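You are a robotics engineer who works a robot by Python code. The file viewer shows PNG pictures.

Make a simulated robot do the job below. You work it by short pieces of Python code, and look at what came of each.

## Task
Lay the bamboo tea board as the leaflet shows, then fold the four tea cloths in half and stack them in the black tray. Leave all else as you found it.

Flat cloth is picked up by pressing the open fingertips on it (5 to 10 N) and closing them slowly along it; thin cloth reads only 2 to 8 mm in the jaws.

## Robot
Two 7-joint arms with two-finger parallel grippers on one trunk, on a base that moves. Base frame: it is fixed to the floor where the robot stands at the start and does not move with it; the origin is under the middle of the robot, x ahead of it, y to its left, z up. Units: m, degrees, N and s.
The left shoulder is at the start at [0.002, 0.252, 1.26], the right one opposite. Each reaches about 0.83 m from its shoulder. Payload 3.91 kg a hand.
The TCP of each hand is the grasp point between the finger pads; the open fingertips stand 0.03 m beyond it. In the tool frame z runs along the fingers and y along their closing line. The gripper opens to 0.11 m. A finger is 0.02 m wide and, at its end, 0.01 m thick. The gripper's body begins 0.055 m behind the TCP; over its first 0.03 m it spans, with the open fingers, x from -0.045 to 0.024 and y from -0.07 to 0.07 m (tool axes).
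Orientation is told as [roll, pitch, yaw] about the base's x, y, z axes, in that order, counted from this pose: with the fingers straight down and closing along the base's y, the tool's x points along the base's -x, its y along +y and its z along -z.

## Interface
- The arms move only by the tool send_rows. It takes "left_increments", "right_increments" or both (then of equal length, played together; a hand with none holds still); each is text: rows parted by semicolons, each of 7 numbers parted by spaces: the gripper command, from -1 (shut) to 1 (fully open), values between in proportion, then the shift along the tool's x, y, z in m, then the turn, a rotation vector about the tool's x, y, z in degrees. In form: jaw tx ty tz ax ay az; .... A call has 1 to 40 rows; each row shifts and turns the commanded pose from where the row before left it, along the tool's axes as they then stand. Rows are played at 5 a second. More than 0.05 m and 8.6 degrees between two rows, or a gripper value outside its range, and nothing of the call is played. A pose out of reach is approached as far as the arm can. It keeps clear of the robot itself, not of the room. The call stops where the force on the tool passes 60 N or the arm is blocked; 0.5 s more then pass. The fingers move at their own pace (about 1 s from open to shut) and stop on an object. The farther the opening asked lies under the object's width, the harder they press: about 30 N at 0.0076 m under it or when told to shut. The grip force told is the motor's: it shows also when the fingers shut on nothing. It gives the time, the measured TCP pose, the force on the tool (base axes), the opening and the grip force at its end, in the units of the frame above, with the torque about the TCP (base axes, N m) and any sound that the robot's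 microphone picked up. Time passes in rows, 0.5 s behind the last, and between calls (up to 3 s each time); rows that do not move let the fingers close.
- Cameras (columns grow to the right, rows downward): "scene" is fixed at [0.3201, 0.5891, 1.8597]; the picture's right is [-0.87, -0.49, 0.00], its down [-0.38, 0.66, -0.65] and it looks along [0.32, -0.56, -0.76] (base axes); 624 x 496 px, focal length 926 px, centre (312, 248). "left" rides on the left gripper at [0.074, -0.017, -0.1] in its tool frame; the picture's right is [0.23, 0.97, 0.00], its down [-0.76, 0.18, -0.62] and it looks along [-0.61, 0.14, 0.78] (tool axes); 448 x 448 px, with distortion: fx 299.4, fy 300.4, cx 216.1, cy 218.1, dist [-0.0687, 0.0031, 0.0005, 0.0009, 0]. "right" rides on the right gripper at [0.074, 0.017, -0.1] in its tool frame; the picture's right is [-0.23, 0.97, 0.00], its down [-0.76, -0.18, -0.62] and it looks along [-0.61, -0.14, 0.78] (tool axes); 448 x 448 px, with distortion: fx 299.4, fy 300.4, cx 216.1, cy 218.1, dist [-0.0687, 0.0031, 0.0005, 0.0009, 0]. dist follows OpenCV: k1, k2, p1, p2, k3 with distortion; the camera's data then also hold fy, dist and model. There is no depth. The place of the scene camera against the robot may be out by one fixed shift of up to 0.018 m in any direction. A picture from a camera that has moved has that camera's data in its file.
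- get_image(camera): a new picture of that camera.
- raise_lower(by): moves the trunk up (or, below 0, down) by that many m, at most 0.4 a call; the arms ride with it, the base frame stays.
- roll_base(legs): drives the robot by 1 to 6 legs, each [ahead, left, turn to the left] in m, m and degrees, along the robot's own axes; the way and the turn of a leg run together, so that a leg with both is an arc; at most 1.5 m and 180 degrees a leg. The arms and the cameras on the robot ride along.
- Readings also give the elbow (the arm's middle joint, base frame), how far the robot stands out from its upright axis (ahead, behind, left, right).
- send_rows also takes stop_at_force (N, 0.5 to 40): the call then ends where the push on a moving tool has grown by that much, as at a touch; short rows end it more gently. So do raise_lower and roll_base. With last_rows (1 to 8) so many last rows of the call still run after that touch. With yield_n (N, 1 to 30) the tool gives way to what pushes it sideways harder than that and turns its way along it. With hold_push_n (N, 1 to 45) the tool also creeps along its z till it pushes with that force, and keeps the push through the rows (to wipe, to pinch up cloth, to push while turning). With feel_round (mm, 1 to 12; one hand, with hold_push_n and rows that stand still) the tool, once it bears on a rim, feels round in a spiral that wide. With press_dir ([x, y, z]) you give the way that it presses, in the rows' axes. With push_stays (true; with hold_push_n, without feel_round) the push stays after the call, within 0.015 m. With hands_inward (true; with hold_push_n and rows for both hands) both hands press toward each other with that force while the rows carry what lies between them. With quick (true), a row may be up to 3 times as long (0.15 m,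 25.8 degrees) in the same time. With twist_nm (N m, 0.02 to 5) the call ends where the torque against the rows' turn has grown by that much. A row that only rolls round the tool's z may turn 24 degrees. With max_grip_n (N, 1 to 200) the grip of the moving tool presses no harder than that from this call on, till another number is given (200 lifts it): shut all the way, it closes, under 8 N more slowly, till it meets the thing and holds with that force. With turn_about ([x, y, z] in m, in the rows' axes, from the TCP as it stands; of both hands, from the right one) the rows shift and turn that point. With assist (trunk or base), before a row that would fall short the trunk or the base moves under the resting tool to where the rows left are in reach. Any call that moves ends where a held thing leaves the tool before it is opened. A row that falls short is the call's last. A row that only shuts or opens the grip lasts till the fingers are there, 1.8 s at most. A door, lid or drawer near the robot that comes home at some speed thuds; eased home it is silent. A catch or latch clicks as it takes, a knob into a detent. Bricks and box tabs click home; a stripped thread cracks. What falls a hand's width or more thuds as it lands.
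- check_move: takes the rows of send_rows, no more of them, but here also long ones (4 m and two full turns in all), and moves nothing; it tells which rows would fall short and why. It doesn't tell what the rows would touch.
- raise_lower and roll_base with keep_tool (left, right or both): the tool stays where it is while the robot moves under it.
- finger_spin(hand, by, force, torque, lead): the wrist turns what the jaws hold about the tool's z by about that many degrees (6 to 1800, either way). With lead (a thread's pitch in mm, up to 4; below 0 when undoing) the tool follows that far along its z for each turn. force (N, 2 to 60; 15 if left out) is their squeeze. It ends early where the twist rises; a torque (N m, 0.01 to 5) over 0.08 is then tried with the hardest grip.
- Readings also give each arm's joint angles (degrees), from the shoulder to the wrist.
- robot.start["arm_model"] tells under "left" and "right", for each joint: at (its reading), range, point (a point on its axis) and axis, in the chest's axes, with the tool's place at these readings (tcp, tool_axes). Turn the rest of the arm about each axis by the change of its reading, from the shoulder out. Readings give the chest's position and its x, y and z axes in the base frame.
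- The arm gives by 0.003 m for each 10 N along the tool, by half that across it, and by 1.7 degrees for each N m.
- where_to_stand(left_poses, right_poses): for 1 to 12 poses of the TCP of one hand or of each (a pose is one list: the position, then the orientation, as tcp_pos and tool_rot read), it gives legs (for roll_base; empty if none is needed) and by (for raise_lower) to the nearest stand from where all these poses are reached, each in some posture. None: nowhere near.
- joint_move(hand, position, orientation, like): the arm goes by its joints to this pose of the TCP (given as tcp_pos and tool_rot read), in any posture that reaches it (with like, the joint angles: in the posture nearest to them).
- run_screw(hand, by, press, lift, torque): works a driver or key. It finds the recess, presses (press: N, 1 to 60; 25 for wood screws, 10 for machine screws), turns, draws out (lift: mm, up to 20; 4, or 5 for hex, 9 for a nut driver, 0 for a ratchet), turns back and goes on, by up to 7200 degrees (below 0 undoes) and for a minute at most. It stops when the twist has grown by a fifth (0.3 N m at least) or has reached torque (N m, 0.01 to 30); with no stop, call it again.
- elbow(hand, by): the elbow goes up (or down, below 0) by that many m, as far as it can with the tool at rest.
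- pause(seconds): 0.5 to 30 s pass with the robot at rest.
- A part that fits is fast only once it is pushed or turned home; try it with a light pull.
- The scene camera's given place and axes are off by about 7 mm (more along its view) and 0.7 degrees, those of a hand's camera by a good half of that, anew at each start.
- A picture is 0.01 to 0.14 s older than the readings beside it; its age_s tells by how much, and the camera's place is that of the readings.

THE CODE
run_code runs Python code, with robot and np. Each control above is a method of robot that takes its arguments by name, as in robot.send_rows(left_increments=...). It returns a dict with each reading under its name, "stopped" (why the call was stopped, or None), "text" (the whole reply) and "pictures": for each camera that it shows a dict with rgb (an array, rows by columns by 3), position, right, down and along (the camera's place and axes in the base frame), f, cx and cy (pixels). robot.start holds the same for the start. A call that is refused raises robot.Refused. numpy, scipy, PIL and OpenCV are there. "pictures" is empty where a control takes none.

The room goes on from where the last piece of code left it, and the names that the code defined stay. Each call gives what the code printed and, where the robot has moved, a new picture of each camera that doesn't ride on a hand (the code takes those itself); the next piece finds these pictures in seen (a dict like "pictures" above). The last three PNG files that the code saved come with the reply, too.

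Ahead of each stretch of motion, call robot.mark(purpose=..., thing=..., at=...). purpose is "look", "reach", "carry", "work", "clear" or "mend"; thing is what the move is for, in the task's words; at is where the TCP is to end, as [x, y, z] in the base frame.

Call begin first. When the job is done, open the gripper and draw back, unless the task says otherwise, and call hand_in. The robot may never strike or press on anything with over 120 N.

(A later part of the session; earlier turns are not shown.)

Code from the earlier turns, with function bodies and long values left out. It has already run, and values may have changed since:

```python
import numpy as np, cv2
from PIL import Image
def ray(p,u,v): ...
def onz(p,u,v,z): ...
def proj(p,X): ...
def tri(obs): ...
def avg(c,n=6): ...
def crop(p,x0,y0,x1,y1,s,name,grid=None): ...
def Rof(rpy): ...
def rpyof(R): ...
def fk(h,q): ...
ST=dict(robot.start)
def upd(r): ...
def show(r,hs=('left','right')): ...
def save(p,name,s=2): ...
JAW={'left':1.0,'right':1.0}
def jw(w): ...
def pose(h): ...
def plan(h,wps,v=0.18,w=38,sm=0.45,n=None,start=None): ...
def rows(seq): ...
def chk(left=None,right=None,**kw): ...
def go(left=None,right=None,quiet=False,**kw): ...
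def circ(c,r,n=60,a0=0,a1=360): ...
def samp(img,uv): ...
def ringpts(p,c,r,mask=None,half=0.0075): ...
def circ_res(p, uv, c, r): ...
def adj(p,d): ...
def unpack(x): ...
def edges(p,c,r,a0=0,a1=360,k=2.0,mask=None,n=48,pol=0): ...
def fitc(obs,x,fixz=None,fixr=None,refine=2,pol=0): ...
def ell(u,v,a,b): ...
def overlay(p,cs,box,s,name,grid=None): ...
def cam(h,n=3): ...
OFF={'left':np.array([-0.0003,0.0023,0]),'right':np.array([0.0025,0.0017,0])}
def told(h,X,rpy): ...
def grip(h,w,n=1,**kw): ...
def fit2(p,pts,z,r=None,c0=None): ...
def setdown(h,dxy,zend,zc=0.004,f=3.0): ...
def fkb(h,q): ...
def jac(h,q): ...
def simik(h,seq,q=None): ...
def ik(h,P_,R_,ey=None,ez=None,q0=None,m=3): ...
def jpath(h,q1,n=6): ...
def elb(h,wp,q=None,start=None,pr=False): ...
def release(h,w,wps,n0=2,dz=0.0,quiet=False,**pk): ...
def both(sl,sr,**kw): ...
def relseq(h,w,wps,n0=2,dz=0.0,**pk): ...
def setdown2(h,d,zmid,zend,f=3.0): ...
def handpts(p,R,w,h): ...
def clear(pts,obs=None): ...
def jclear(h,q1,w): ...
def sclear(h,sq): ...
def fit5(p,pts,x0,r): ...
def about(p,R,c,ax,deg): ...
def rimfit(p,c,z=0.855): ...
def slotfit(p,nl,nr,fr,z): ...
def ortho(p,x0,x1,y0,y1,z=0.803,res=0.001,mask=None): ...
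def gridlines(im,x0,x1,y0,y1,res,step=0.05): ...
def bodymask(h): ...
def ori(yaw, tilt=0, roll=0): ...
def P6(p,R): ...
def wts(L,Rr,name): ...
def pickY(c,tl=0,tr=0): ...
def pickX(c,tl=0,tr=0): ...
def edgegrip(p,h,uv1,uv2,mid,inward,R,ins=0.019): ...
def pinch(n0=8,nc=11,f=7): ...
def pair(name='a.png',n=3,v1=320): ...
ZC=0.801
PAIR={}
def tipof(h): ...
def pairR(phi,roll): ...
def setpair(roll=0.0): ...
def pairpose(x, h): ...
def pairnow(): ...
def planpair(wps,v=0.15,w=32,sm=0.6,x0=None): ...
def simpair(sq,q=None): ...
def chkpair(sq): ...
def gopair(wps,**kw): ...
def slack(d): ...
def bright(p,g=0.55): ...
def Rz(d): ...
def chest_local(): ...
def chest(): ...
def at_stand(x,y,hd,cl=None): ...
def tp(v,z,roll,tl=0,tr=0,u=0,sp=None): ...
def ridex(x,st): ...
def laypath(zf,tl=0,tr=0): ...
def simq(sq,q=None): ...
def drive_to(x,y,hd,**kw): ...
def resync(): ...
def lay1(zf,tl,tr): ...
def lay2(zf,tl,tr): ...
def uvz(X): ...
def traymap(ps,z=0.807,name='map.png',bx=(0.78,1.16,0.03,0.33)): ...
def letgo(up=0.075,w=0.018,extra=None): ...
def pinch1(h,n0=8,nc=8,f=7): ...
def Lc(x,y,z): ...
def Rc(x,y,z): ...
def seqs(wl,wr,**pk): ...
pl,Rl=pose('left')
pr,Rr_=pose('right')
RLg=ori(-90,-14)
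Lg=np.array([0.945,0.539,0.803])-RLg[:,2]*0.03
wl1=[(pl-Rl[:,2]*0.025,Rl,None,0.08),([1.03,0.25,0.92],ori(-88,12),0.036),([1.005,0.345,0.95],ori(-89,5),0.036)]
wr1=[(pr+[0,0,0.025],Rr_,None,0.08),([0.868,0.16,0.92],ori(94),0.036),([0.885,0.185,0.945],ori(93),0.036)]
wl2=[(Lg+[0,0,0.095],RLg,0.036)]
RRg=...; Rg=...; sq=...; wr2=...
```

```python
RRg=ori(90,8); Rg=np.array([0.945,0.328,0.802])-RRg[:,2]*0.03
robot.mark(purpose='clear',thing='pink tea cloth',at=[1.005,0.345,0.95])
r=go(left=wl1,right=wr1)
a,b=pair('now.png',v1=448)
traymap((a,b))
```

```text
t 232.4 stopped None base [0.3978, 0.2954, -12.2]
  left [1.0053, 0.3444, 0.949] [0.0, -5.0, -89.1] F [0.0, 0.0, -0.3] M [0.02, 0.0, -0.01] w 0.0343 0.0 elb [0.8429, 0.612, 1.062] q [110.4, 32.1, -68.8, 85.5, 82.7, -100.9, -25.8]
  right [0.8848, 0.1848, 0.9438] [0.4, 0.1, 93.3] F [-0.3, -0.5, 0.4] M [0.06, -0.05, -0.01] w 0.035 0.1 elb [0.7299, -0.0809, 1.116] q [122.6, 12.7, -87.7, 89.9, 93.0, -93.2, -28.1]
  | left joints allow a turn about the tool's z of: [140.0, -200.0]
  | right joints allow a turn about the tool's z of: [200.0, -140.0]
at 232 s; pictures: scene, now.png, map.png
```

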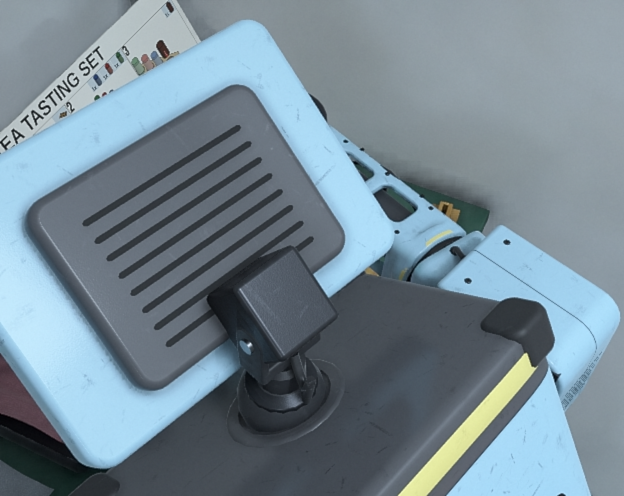

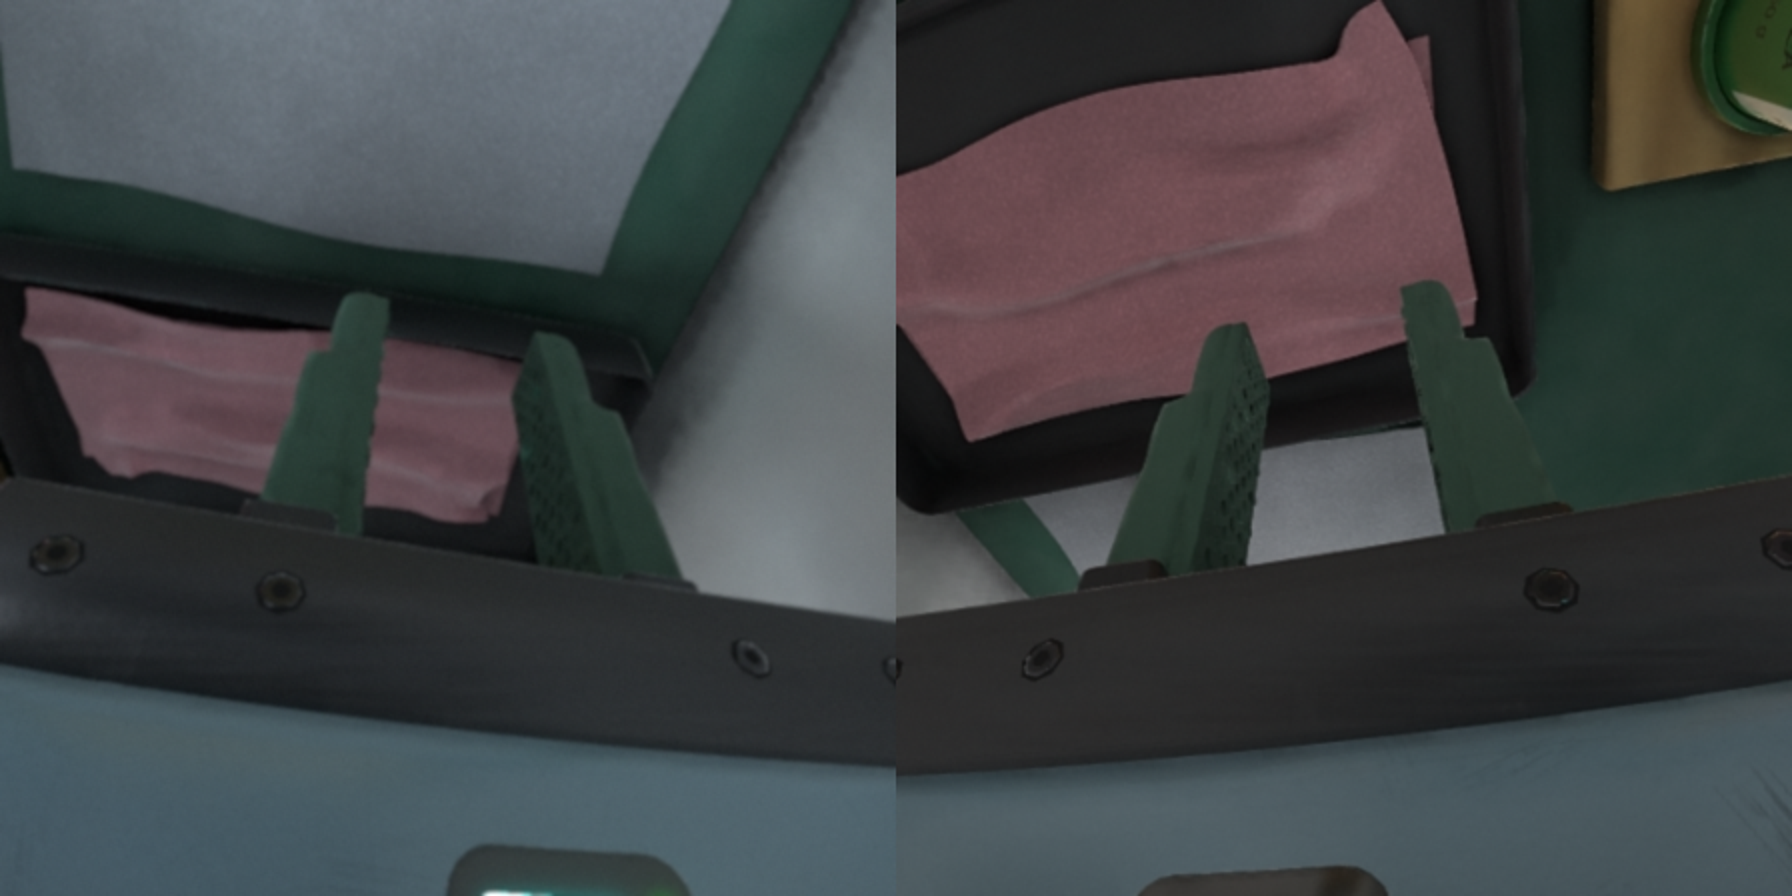

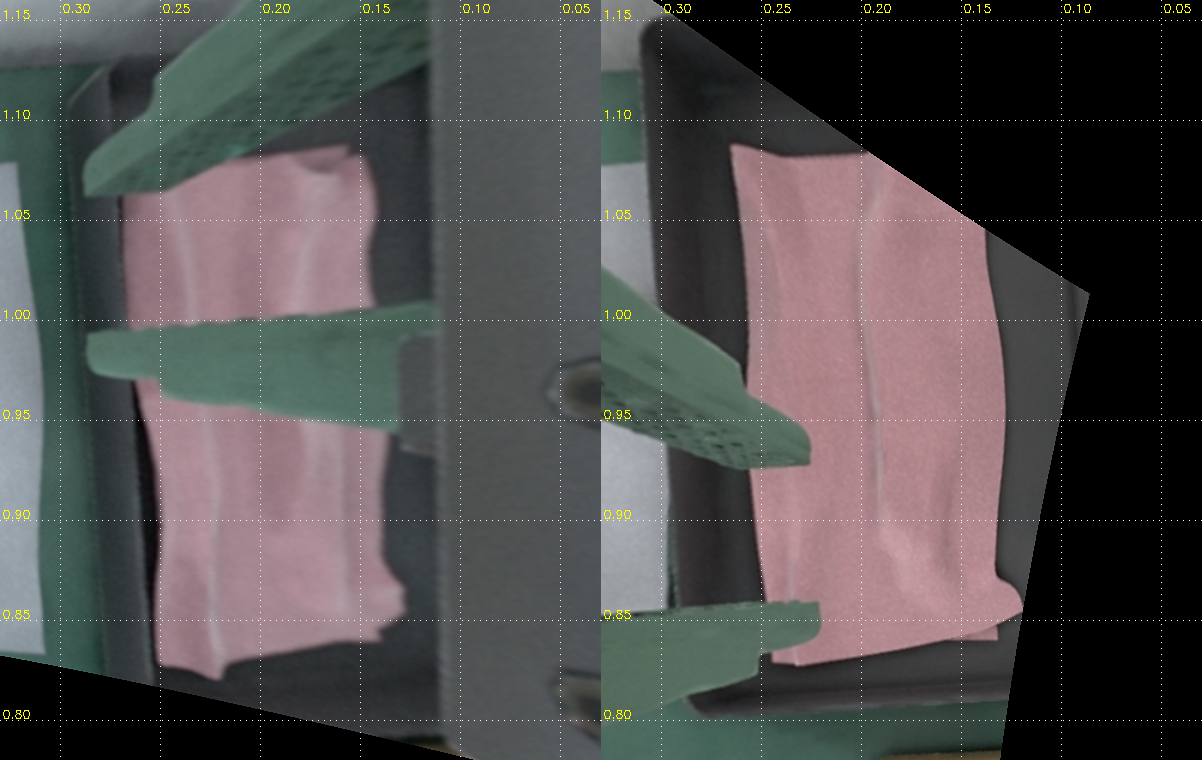

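```python
robot.mark(purpose='reach',thing='gray tea cloth',at=[float(x) for x in Lg])
r=go(left=[(Lg+[0,0,0.095],RLg,0.036)],right=[(Rg+[0,0,0.108],RRg,0.036)])
a,b=pair('now.png',v1=320)
```

```text
t 234.5 stopped None base [0.3978, 0.2954, -12.2]
  left [0.9437, 0.532, 0.9278] [0.2, 14.0, -89.8] F [0.0, -0.1, -0.3] M [0.05, 0.0, 0.0] w 0.0343 0.1 elb [0.7749, 0.7429, 1.0859] q [114.5, 58.1, -81.2, 108.5, 81.8, -107.3, -28.8]
  right [0.946, 0.3235, 0.94] [0.1, -8.0, 90.0] F [-0.1, -0.1, 0.3] M [0.02, -0.02, -0.03] w 0.035 0.1 elb [0.7491, 0.0608, 1.1069] q [120.8, -12.0, -85.6, 55.8, 93.0, -87.5, -34.3]
  | left joints allow a turn about the tool's z of: [140.0, -200.0]
  | right joints allow a turn about the tool's z of: [200.0, -130.0]
at 234 s; pictures: scene, now.png
```

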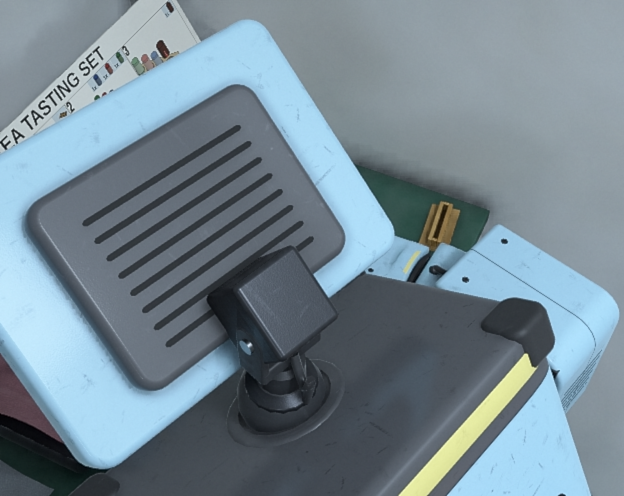

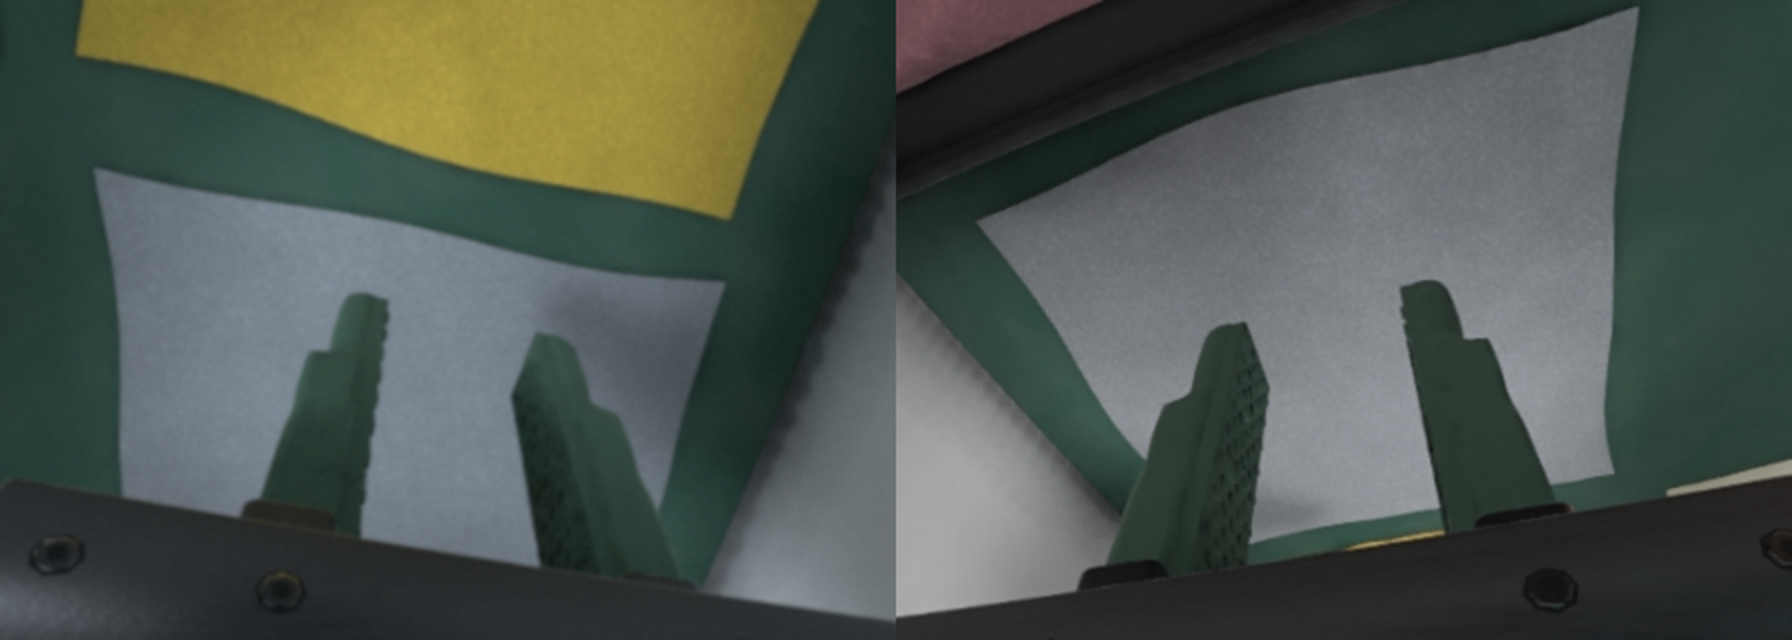

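```python
def h2(uv,off=0): return ((uv[0]-off)/2-0.25,uv[1]/2-0.25)
def edge2(p,h,c1,c2,mid,inward,yaw,tilt,ins,bias):
    off=896 if h=='right' else 0
    A_,B_,M=[onz(p,*h2(x,off),ZC) for x in(c1,c2,mid)]; c=(A_+B_)/2; n=np.array(inward,float)
    c=c+n*((M-c)@n+ins)+np.array(bias); R=ori(yaw,tilt)
    print(h,'corners',A_,B_,'len',round(np.linalg.norm(A_-B_),4),'edge dir',round(np.degrees(np.arctan2(*(A_-B_)[1::-1])),1),'pinch',c)
    c[2]=0.80+0.01*abs(np.sin(np.radians(tilt)))
    return c-R@(OFF[h]+[0,0,0.03]),R
Lg,RLg=edge2(a,'left',(94,168),(725,283),(400,221),(0,-1,0),-90,-14,0.016,(0.004,0,0))
Rg,RRg=edge2(b,'right',(976,222),(1639,8),(1270,97),(0,1,0),90,8,0.021,(0.004,0,0))
print(Lg,Rg)
# dry run of the carry
import copy
def dry(Lg,RL,Rg,RR,wps,**kw):
    keep={k:copy.deepcopy(ST[k]) for k in ST if 'tcp_pos' in k or 'tool_rot' in k}
    q={h:simik(h,plan(h,[(P,R,None)]))[-1][0] for h,P,R in(('left',Lg,RL),('right',Rg,RR))}
    ST['left_tcp_pos'],ST['left_tool_rot'],ST['right_tcp_pos'],ST['right_tool_rot']=list(Lg),list(rpyof(RL)),list(Rg),list(rpyof(RR))
    try:
        c,phi=setpair(); xs,sq=planpair(wps(c,phi),**kw)
    finally: ST.update(keep)
    print('d',PAIR['d'],'n',len(xs),simq(sq,q))
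    return xs,sq
def layw(zs):
    # zs: top of what lies in the tray
    return [tp(-0.035,zs+0.155,-20,sp=0.12),tp(-0.068,zs+0.140,-31,sp=0.08),tp(-0.068,zs+0.112,-31,sp=0.05)]
def lay2w(zs): return [tp(-0.058,zs+0.100,-31,sp=0.05),tp(-0.022,zs+0.074,-30,sp=0.05),tp(0.020,zs+0.040,-28,sp=0.05),tp(0.057,zs+0.012,-27,sp=0.05)]
wg=lambda c,phi:[(c[0],c[1],0.86,phi,0,0,0,0.08),(c[0],c[1]-0.02,0.95,phi-10,0,0,0,0.12),(0.945,0.26,0.975,25,-8,0,0)]+layw(0.81)+lay2w(0.81)
xs,sq=dry(Lg,RLg,Rg,RRg,wg)
full={h:plan(h,[(P,R,None)])[:-1]+sq[h] for h,P,R in(('left',Lg,RLg),('right',Rg,RRg))}
n=min(len(full['left']),len(full['right'])); print(len(full['left']),len(full['right']))
print(chkpair({h:full[h][-n:] if False else full[h][:1]+full[h][-n+1:] for h in full}))
camL=np.array([p+R@[0.074,-0.017,-0.1] for p,R,_ in sq['left']]); print('left cam max x',camL[:,0].max())
camR=np.array([p+R@[0.074,0.017,-0.1] for p,R,_ in sq['right']]); print(camR[::3])
```

```text
left corners [0.8135 0.5534 0.801 ] [1.0659 0.5666 0.801 ] len 0.2527 edge dir -177.0 pinch [0.9437 0.5428 0.801 ]
right corners [1.0838 0.3119 0.801 ] [0.83   0.2986 0.801 ] len 0.2542 edge dir 3.0 pinch [0.9609 0.3193 0.801 ]
[0.9414 0.5358 0.8316] [0.9626 0.3176 0.8314]
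d 0.22231648239499902 n 48  l z1.012 err0.000 j2 12 j4 67..109 j6 -110/-60 j7 -116 | r z1.051 err0.000 j2 -14 j4 47..105 j6 -107/-100 j7 86 |
53 54
every row is in reach
left cam max x 1.104642535883426
[[0.9456 0.2304 0.9202]
 [0.9456 0.2304 0.944 ]
 [0.9375 0.2263 0.9971]
 [0.9093 0.2135 1.0555]
 [0.8492 0.1944 1.0739]
 [0.7914 0.1922 1.0803]
 [0.7532 0.2057 1.086 ]
 [0.7422 0.209  1.0807]
 [0.7483 0.2027 1.0664]
 [0.7519 0.1901 1.0347]
 [0.7517 0.1935 1.0059]
 [0.7505 0.2142 0.9868]
 [0.7491 0.2369 0.97  ]
 [0.7478 0.2585 0.9528]
 [0.7465 0.2804 0.9356]
 [0.7453 0.3016 0.9196]]
at 234 s; pictures: scene
```

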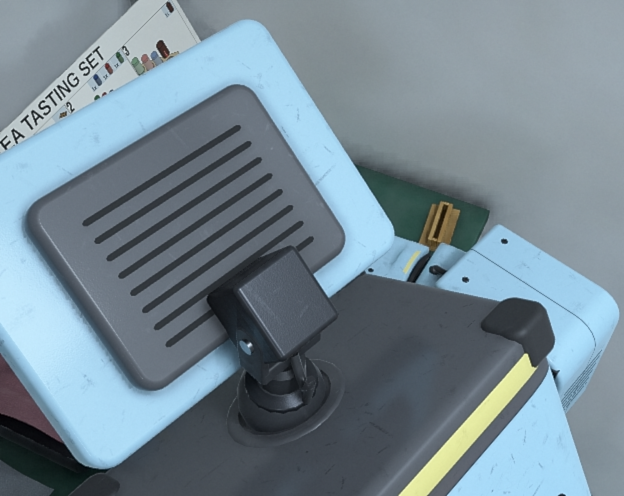

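```python
Lg,RLg=edge2(a,'left',(94,168),(725,283),(400,221),(0,-1,0),-87,-14,0.016,(0.004,0,0))
Rg,RRg=edge2(b,'right',(976,222),(1639,8),(1270,97),(0,1,0),93,8,0.021,(0.004,0,0))
robot.mark(purpose='reach',thing='gray tea cloth',at=[float(x) for x in Lg])
r=go(left=[(Lg+[0,0,0.03],RLg,0.036),(Lg+[0,0,0.006],RLg,0.036,0.06)],right=[(Rg+[0,0,0.03],RRg,0.036),(Rg+[0,0,0.006],RRg,0.036,0.06)])
a1,b1=pair('z.png',v1=320)
robot.mark(purpose='work',thing='gray tea cloth',at=[float(x) for x in Lg])
def pinch2(n0=9,nc=9,f=8.5):
    j0=JAW['left']; js=[j0]*n0+list(np.linspace(j0,-1,nc+1)[1:])+[-1,-1]
    s=';'.join('%.4f 0 0 0 0 0 0'%j for j in js)
    r=upd(robot.send_rows(left_increments=s,right_increments=s,hold_push_n=f,max_grip_n=200)); show(r); JAW.update(left=-1,right=-1); return r
r=pinch2()
a2,b2=pair('now.png',v1=320)
```

```text
left corners [0.8135 0.5534 0.801 ] [1.0659 0.5666 0.801 ] len 0.2527 edge dir -177.0 pinch [0.9437 0.5428 0.801 ]
right corners [1.0838 0.3119 0.801 ] [0.83   0.2986 0.801 ] len 0.2542 edge dir 3.0 pinch [0.9609 0.3193 0.801 ]
t 236.2 stopped None base [0.3978, 0.2954, -12.2]
  left [0.942, 0.5356, 0.8375] [0.1, 14.1, -87.1] F [0.1, -0.3, -0.1] M [0.05, 0.01, -0.02] w 0.0343 0.0 elb [0.7711, 0.7429, 1.0538] q [105.8, 57.8, -85.9, 106.7, 74.4, -97.5, -26.0]
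  right [0.9627, 0.3173, 0.8371] [-0.2, -8.1, 92.6] F [-0.3, -0.2, 0.6] M [0.05, -0.05, -0.03] w 0.035 0.1 elb [0.7429, 0.0752, 1.0508] q [110.5, -14.4, -89.4, 47.4, 86.9, -80.0, -43.4]
  | left joints allow a turn about the tool's z of: [140.0, -200.0]
  | right joints allow a turn about the tool's z of: [210.0, -120.0]
t 242.2 stopped None base [0.3978, 0.2954, -12.2]
  left [0.9424, 0.5373, 0.83] [0.2, 14.2, -86.9] F [1.2, -0.8, 7.2] M [0.02, -0.04, 0.0] w 0.0022 30.3 elb [0.77, 0.742, 1.051] q [104.7, 57.7, -85.8, 106.0, 73.6, -96.8, -26.2]
  right [0.9622, 0.3198, 0.8318] [-0.2, -8.4, 93.1] F [-0.3, -0.3, 9.1] M [0.05, -0.02, -0.02] w 0.0015 30.2 elb [0.7421, 0.08, 1.0469] q [109.6, -15.1, -89.1, 46.1, 86.3, -79.7, -44.6]
  | left joints allow a turn about the tool's z of: [140.0, -200.0]
  | right joints allow a turn about the tool's z of: [210.0, -120.0]
at 242 s; pictures: scene, z.png, now.png
```

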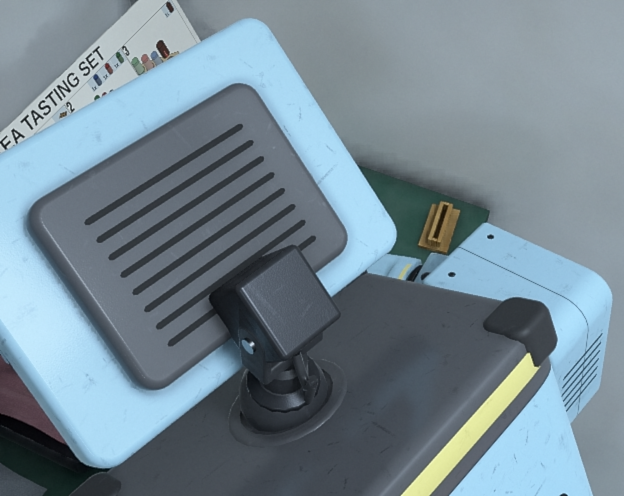

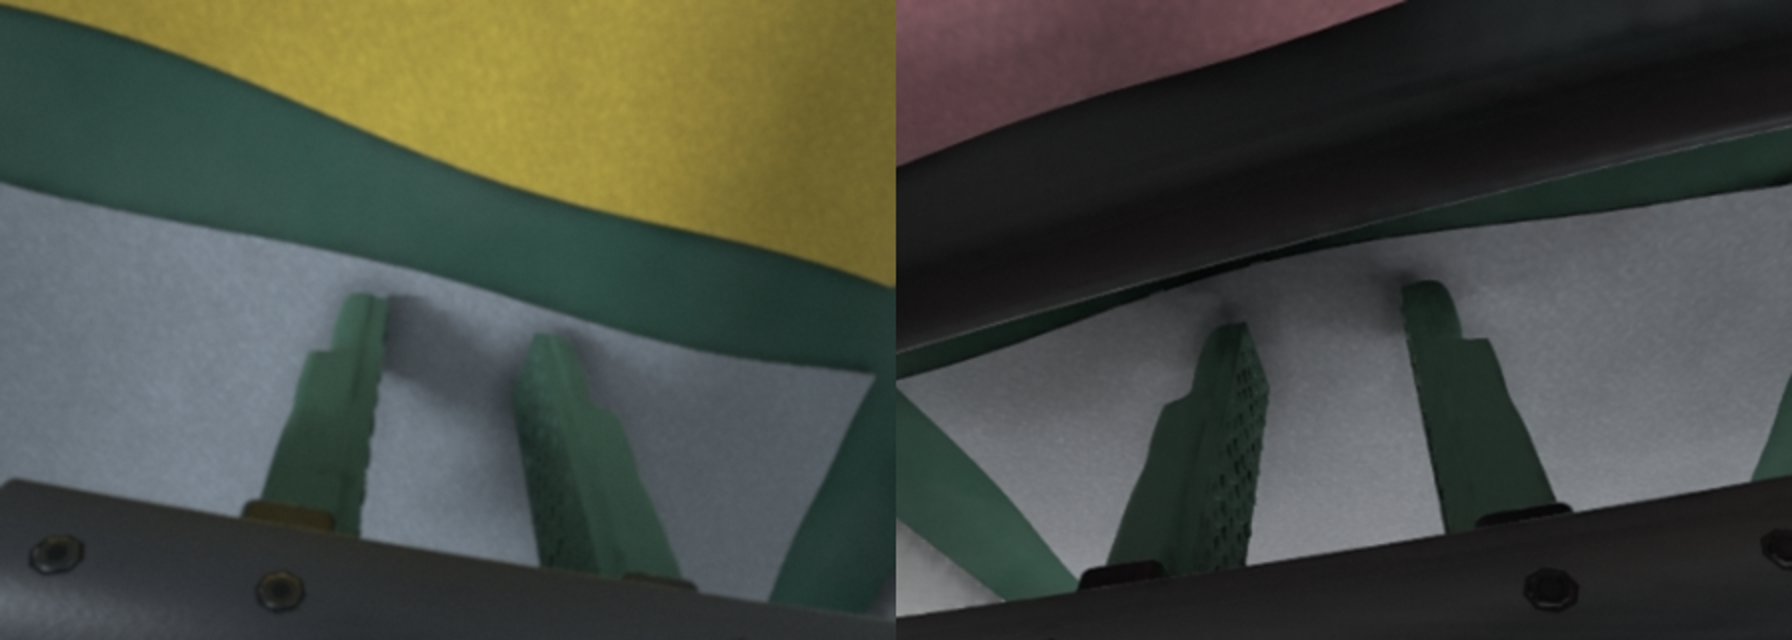

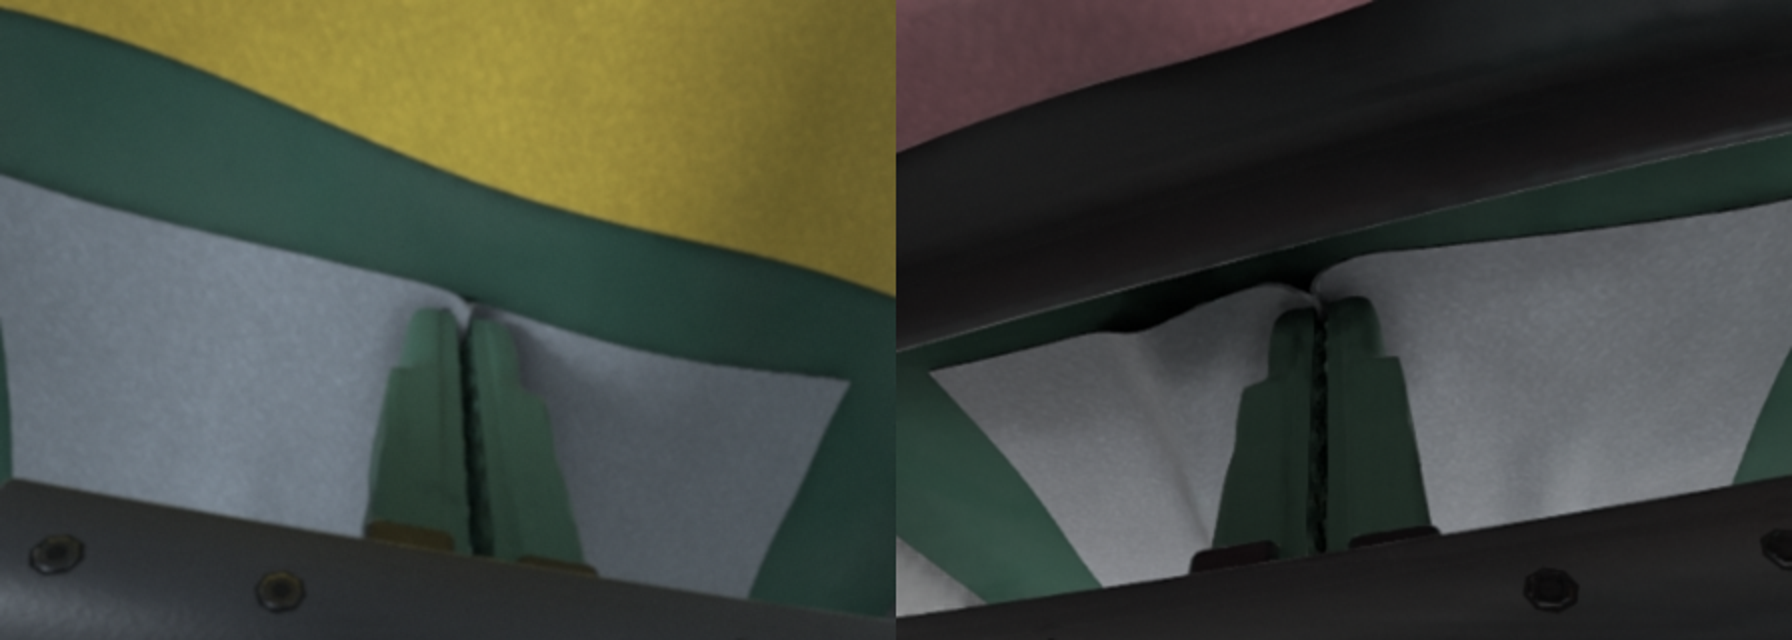

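```python
print('L far corner',onz(a1,*h2((875,375)),ZC),onz(a2,*h2((850,381)),ZC),'tip',tipof('left')+pose('left')[1]@OFF['left'])
print('R far corner',onz(b2,*h2((928,372),896),ZC),'tip',tipof('right')+pose('right')[1]@OFF['right'])
bx=(0.78,1.14,0.25,0.62)
Image.fromarray(np.hstack([gridlines(ortho(bright(p,0.75),*bx,z=ZC,res=0.001)[0],*bx,0.001) for p in (a1,a2,b1,b2)])).resize((2220,540),Image.BICUBIC).save('map.png')
```

```text
L far corner [1.0661 0.5672 0.801 ] [1.0527 0.5664 0.801 ] tip [0.9444 0.5445 0.8009]
R far corner [1.0649 0.3103 0.801 ] tip [0.9605 0.3216 0.8018]
at 242 s; pictures: none, as the robot has not moved
```

```python
c,phi=setpair(); slack(0.005); print(c,phi,PAIR['d'])
wps=[(c[0],c[1],0.86,phi,0,0,0,0.08),(c[0],c[1]-0.02,0.95,phi-10,0,0,0,0.12),(0.945,0.26,0.975,25,-8,0,0)]+layw(0.81)[:2]
xs,sq=planpair(wps); print(chkpair(sq))
robot.mark(purpose='carry',thing='gray tea cloth',at=[float(x) for x in sq['left'][-1][0]])
r=gopair(wps)
a,b=pair('now.png',v1=320)
traymap((a,b))
```

```text
[0.9521 0.4344 0.8015] 95.17330209405793 0.2213741192253171
every row is in reach
t 248.3 stopped None base [0.3978, 0.2954, -12.2]
  left [1.0574, 0.1396, 0.9695] [32.0, 12.9, -171.2] F [-2.1, 0.6, -1.0] M [-0.11, 0.07, -0.05] w 0.0024 29.9 elb [0.8547, 0.5001, 1.087] q [116.7, 13.0, -79.2, 67.5, 80.5, -64.0, -108.5]
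  right [0.8437, 0.1273, 0.9716] [-32.0, -8.0, 6.0] F [2.2, 0.1, 0.1] M [0.04, -0.05, 0.18] w 0.0014 30.2 elb [0.7141, -0.052, 1.2251] q [143.7, 8.2, -109.2, 104.2, 93.3, -98.6, 74.3]
  | left joints allow a turn about the tool's z of: [60.0, -310.0]
  | right joints allow a turn about the tool's z of: [100.0, -240.0]
at 249 s; pictures: scene, now.png, map.png
```

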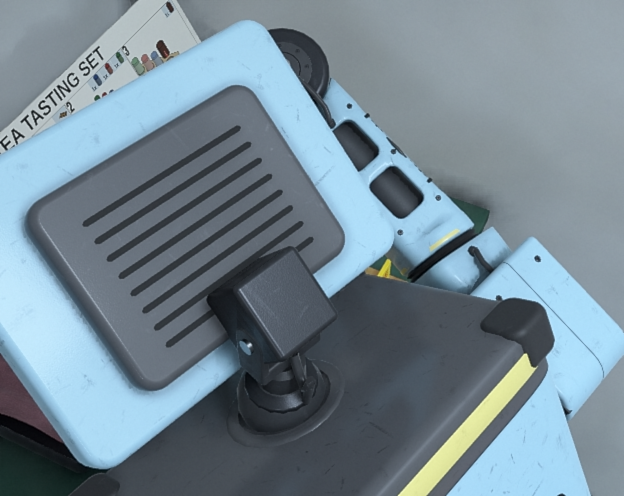

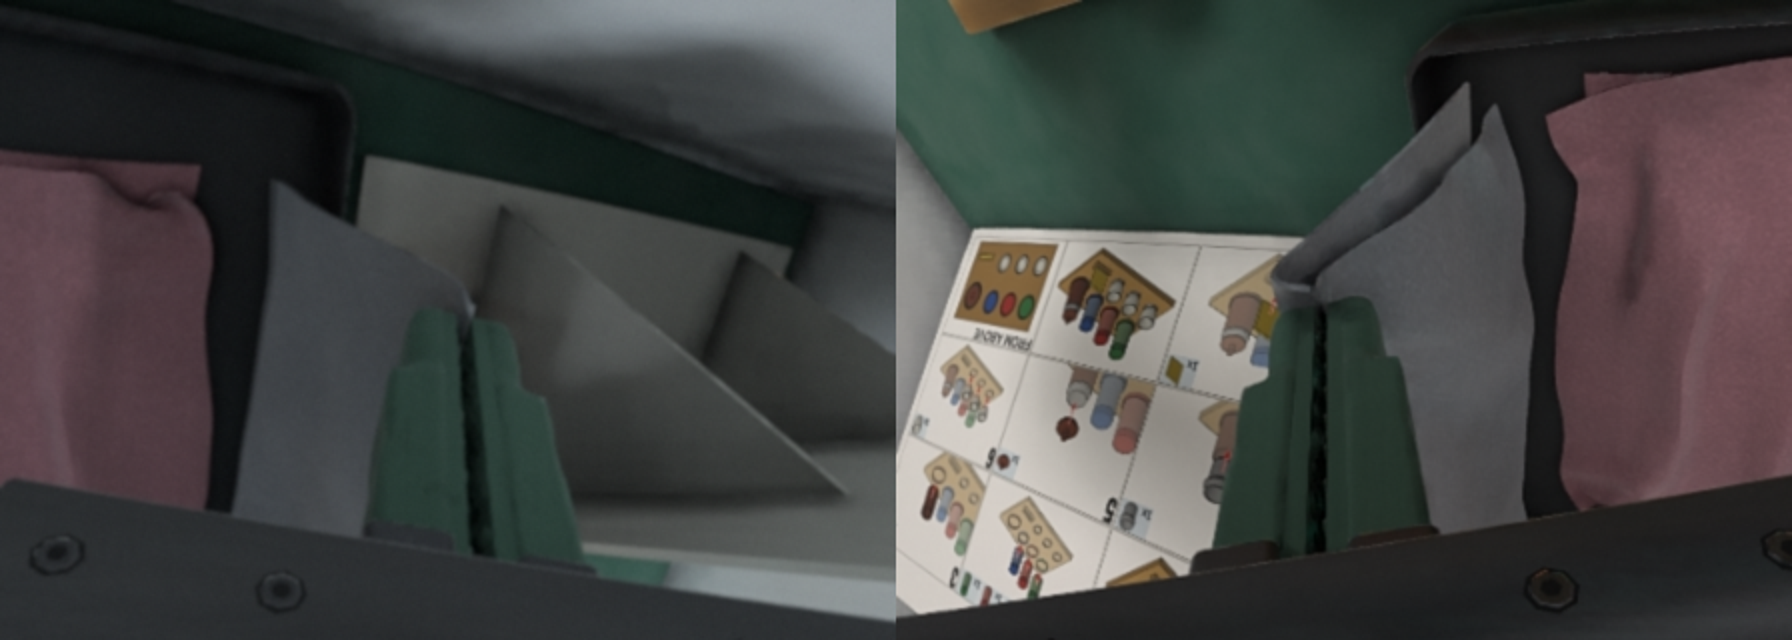

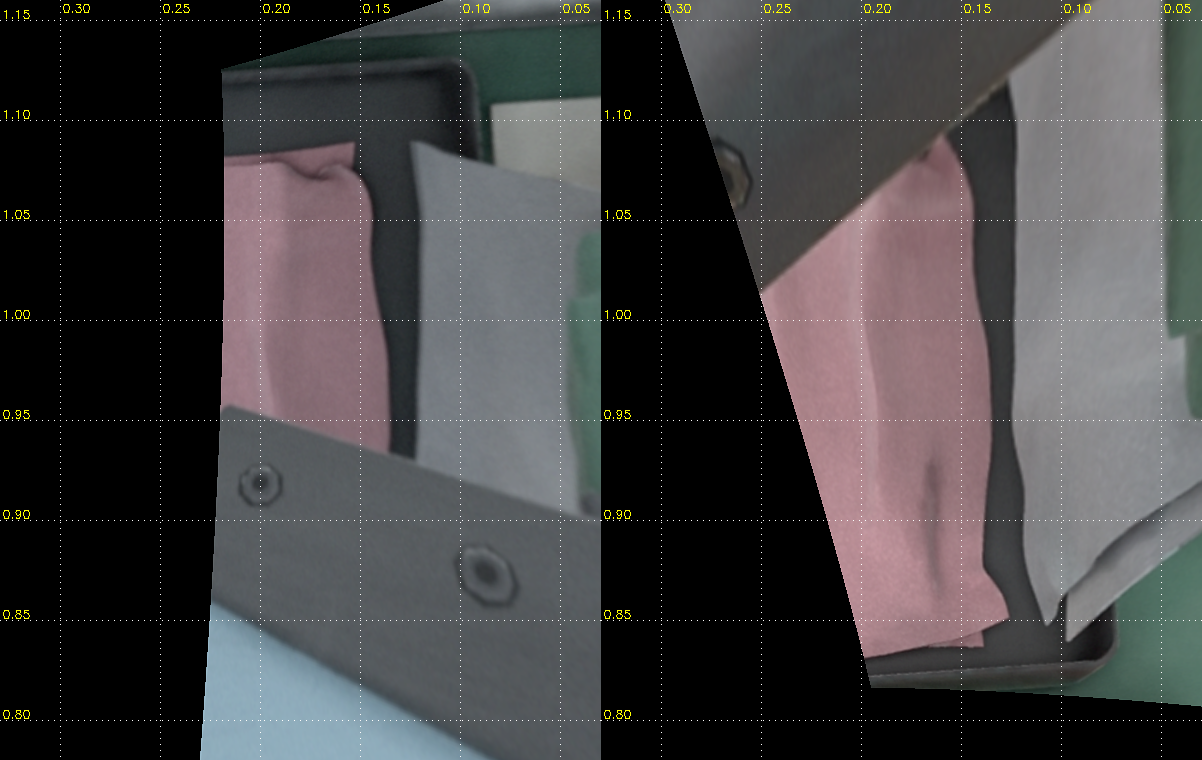

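```python
for nm,p,uv,off in(('near top',b,(1467,83),896),('near bot',b,(1497,103),896),('mid bot',b,(1532,330),896),('far bot',a,(272,180),0),('far mid',a,(235,505),0)):
    print(nm,[uvz(onz(p,*h2(uv,off),z)).round(4) for z in(0.83,0.84)])
print(uvz(tipof('left')),uvz(tipof('right')),tipof('left')[2],tipof('right')[2])
for nm,p,uv,off in(('pink near',b,(1586,73),896),('pink near top',b,(1547,116),896),('pink far',a,(201,165),0),('tray',b,(1425,62),896),('tray',a,(340,100),0)):
    print(nm,uvz(onz(p,*h2(uv,off),0.806 if nm!='tray' else 0.828)))
```

```text
near top [array([-0.1262, -0.0723]), array([-0.1297, -0.0681])]
near bot [array([-0.119 , -0.0625]), array([-0.1229, -0.0588])]
mid bot [array([-0.0225, -0.0541]), array([-0.0311, -0.0508])]
far bot [array([ 0.1337, -0.0608]), array([ 0.1344, -0.0571])]
far mid [array([-0.0066, -0.0557]), array([ 0.0002, -0.0522])]
[ 0.1086 -0.0674] [-0.1083 -0.0674] 0.9447006687517692 0.9464061514885763
pink near [-0.1183 -0.0392]
pink near top [-0.1041 -0.0528]
pink far [ 0.1339 -0.041 ]
tray [-0.1336 -0.0873]
tray [ 0.1658 -0.0848]
at 249 s; pictures: none, as the robot has not moved
```

```python
slack(0.003)
U=0.005
def lay(zs,v0=-0.074,v1=0.060,U=0.005,zt=0.919):
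    return [tp(v0,zt+0.014,-31,u=U,sp=0.05),tp(v0,zt,-31,u=U,sp=0.04),tp(v0+0.011,zt-0.009,-31,u=U,sp=0.05),tp(-0.028,zt-0.034,-30,u=U,sp=0.05),tp(0.018,(zt-0.034)*0.42+(zs+0.012)*0.58,-28,u=U,sp=0.05),tp(v1,zs+0.012,-27,u=U,sp=0.05)]
wps=lay(0.814)
xs,sq=planpair(wps); print(chkpair(sq))
robot.mark(purpose='work',thing='gray tea cloth',at=[float(x) for x in sq['left'][-1][0]])
r=gopair(wps)
a,b=pair('now.png',v1=320)
traymap((a,b),z=0.811)
```

```text
every row is in reach
t 253.9 stopped None base [0.3978, 0.2954, -12.2]
  left [1.0527, 0.2648, 0.8514] [28.3, 13.4, -171.6] F [-0.3, 0.3, -0.8] M [-0.07, 0.03, -0.02] w 0.0024 30.0 elb [0.8369, 0.6098, 1.0297] q [105.4, 31.7, -82.7, 83.5, 74.9, -57.3, -110.7]
  right [0.843, 0.2532, 0.8532] [-27.3, -8.7, 5.3] F [0.5, -0.1, 0.1] M [0.03, 0.02, 0.12] w 0.0014 29.8 elb [0.7471, 0.0579, 1.1351] q [127.9, -11.8, -111.8, 87.3, 86.8, -92.6, 82.5]
  | left joints allow a turn about the tool's z of: [60.0, -320.0]
  | right joints allow a turn about the tool's z of: [90.0, -250.0]
at 254 s; pictures: scene, now.png, map.png
```

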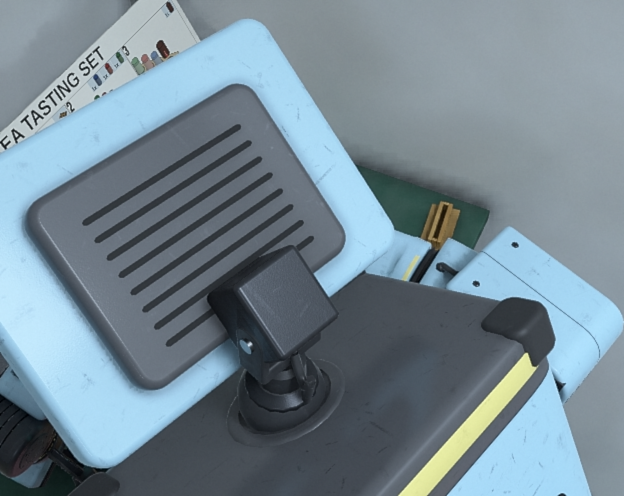

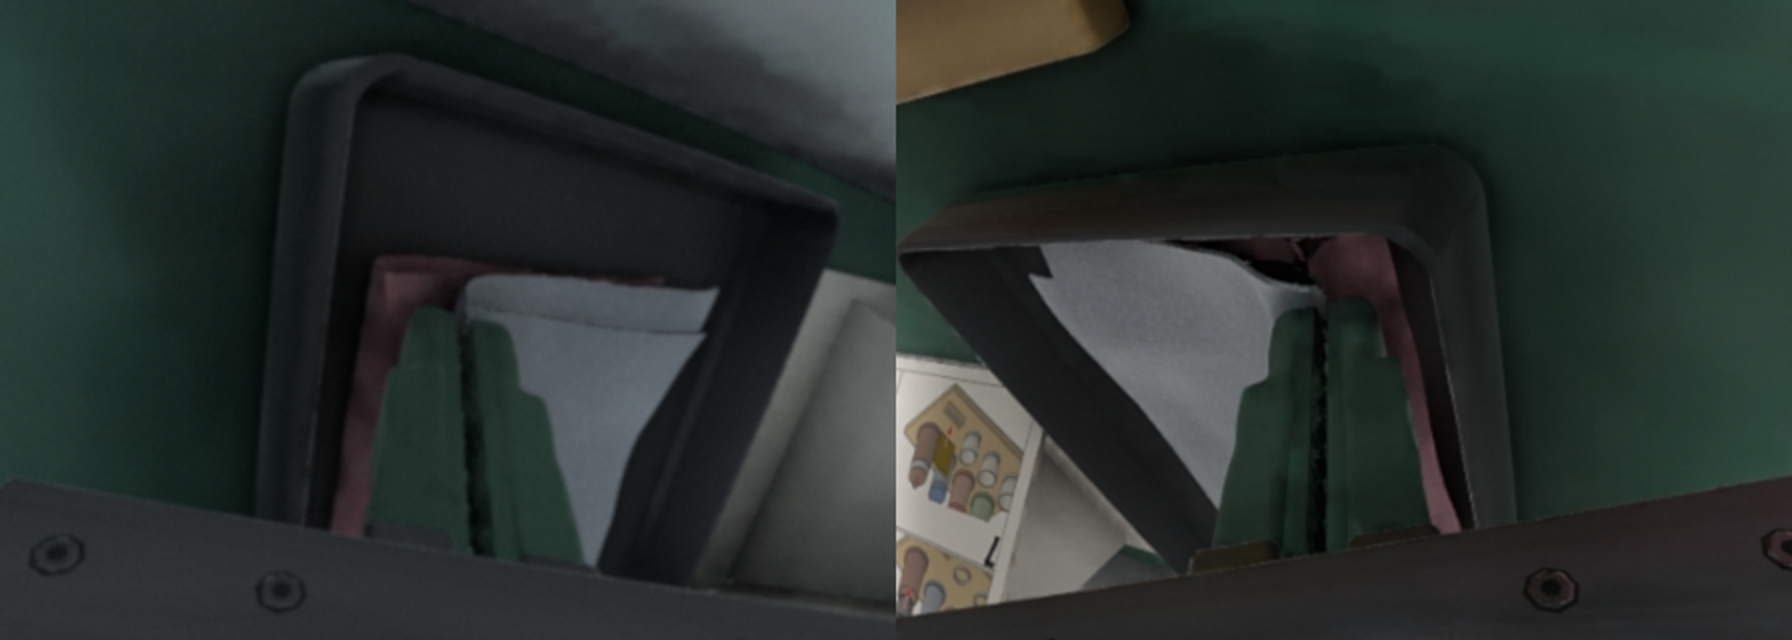

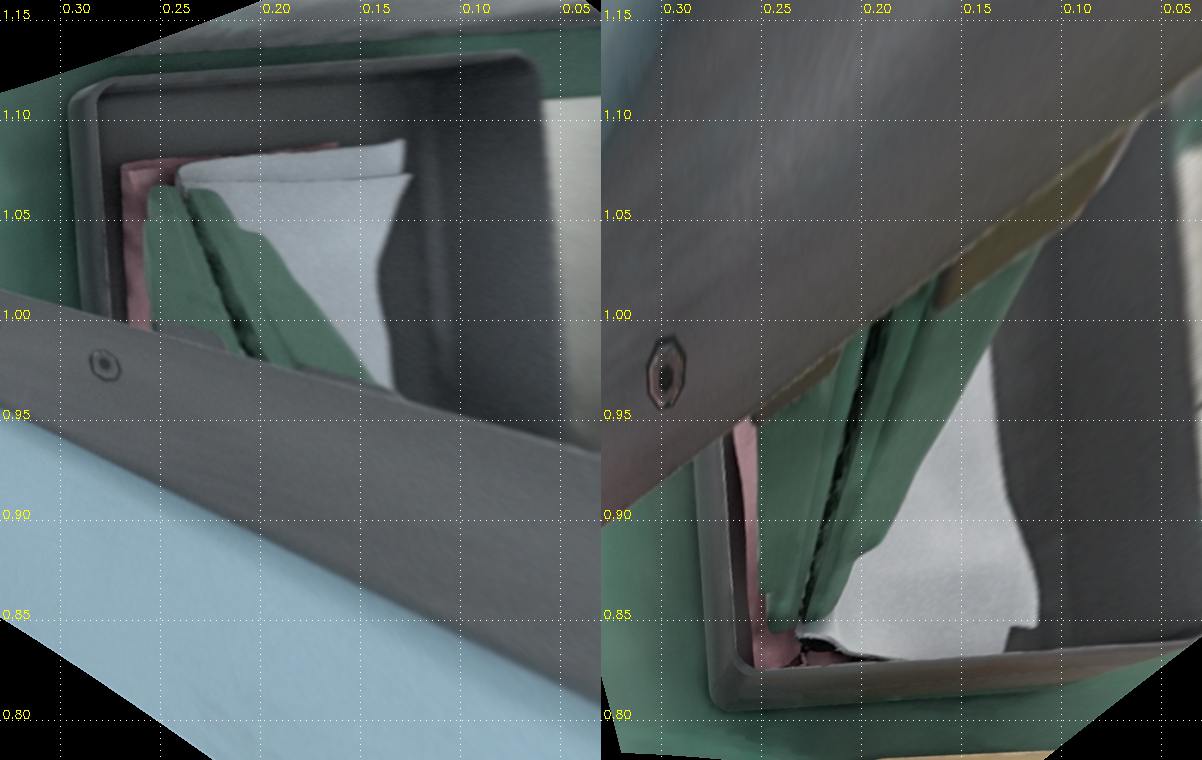

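```python
robot.mark(purpose='work',thing='gray tea cloth',at=[1.052,0.271,0.851])
r=gopair([tp(0.066,0.826,-26,u=0.005,sp=0.04)],sm=0.2)
a0,b0=pair('z.png',v1=320)
robot.mark(purpose='clear',thing='gray tea cloth',at=[1.04,0.30,0.92])
r=letgo(up=0.085,w=0.018)
a,b=pair('now.png',v1=320)
traymap((a,b),z=0.811)
```

```text
t 254.8 stopped None base [0.3978, 0.2954, -12.2]
  left [1.0515, 0.2707, 0.8512] [27.0, 13.9, -172.0] F [-0.3, 0.4, -0.7] M [-0.09, 0.03, -0.01] w 0.0024 30.1 elb [0.837, 0.613, 1.0319] q [105.9, 32.3, -83.2, 84.4, 74.3, -58.3, -110.3]
  right [0.8422, 0.2592, 0.8534] [-26.7, -8.5, 5.2] F [0.6, 0.0, 0.4] M [0.03, 0.03, 0.12] w 0.0014 30.5 elb [0.7459, 0.063, 1.1371] q [128.7, -12.7, -112.2, 86.7, 88.0, -91.8, 82.5]
  | left joints allow a turn about the tool's z of: [60.0, -320.0]
  | right joints allow a turn about the tool's z of: [90.0, -150.0]
t 257.4 stopped None base [0.3978, 0.2954, -12.2]
  left [1.0294, 0.2995, 0.9277] [27.0, 13.9, -172.0] F [0.6, 1.0, -0.8] M [-0.15, 0.03, -0.06] w 0.0184 0.0 elb [0.8311, 0.6502, 1.0699] q [113.1, 39.3, -81.5, 94.9, 79.3, -65.0, -107.1]
  right [0.8284, 0.2899, 0.9319] [-26.3, -8.3, 5.2] F [0.2, -0.2, 0.7] M [0.04, 0.04, 0.08] w 0.0184 0.1 elb [0.747, 0.0679, 1.1291] q [126.0, -13.2, -95.1, 85.9, 84.5, -108.8, 81.7]
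  | left joints allow a turn about the tool's z of: [60.0, -320.0]
  | right joints allow a turn about the tool's z of: [90.0, -10.0]
at 257 s; pictures: scene, z.png, now.png, map.png
```

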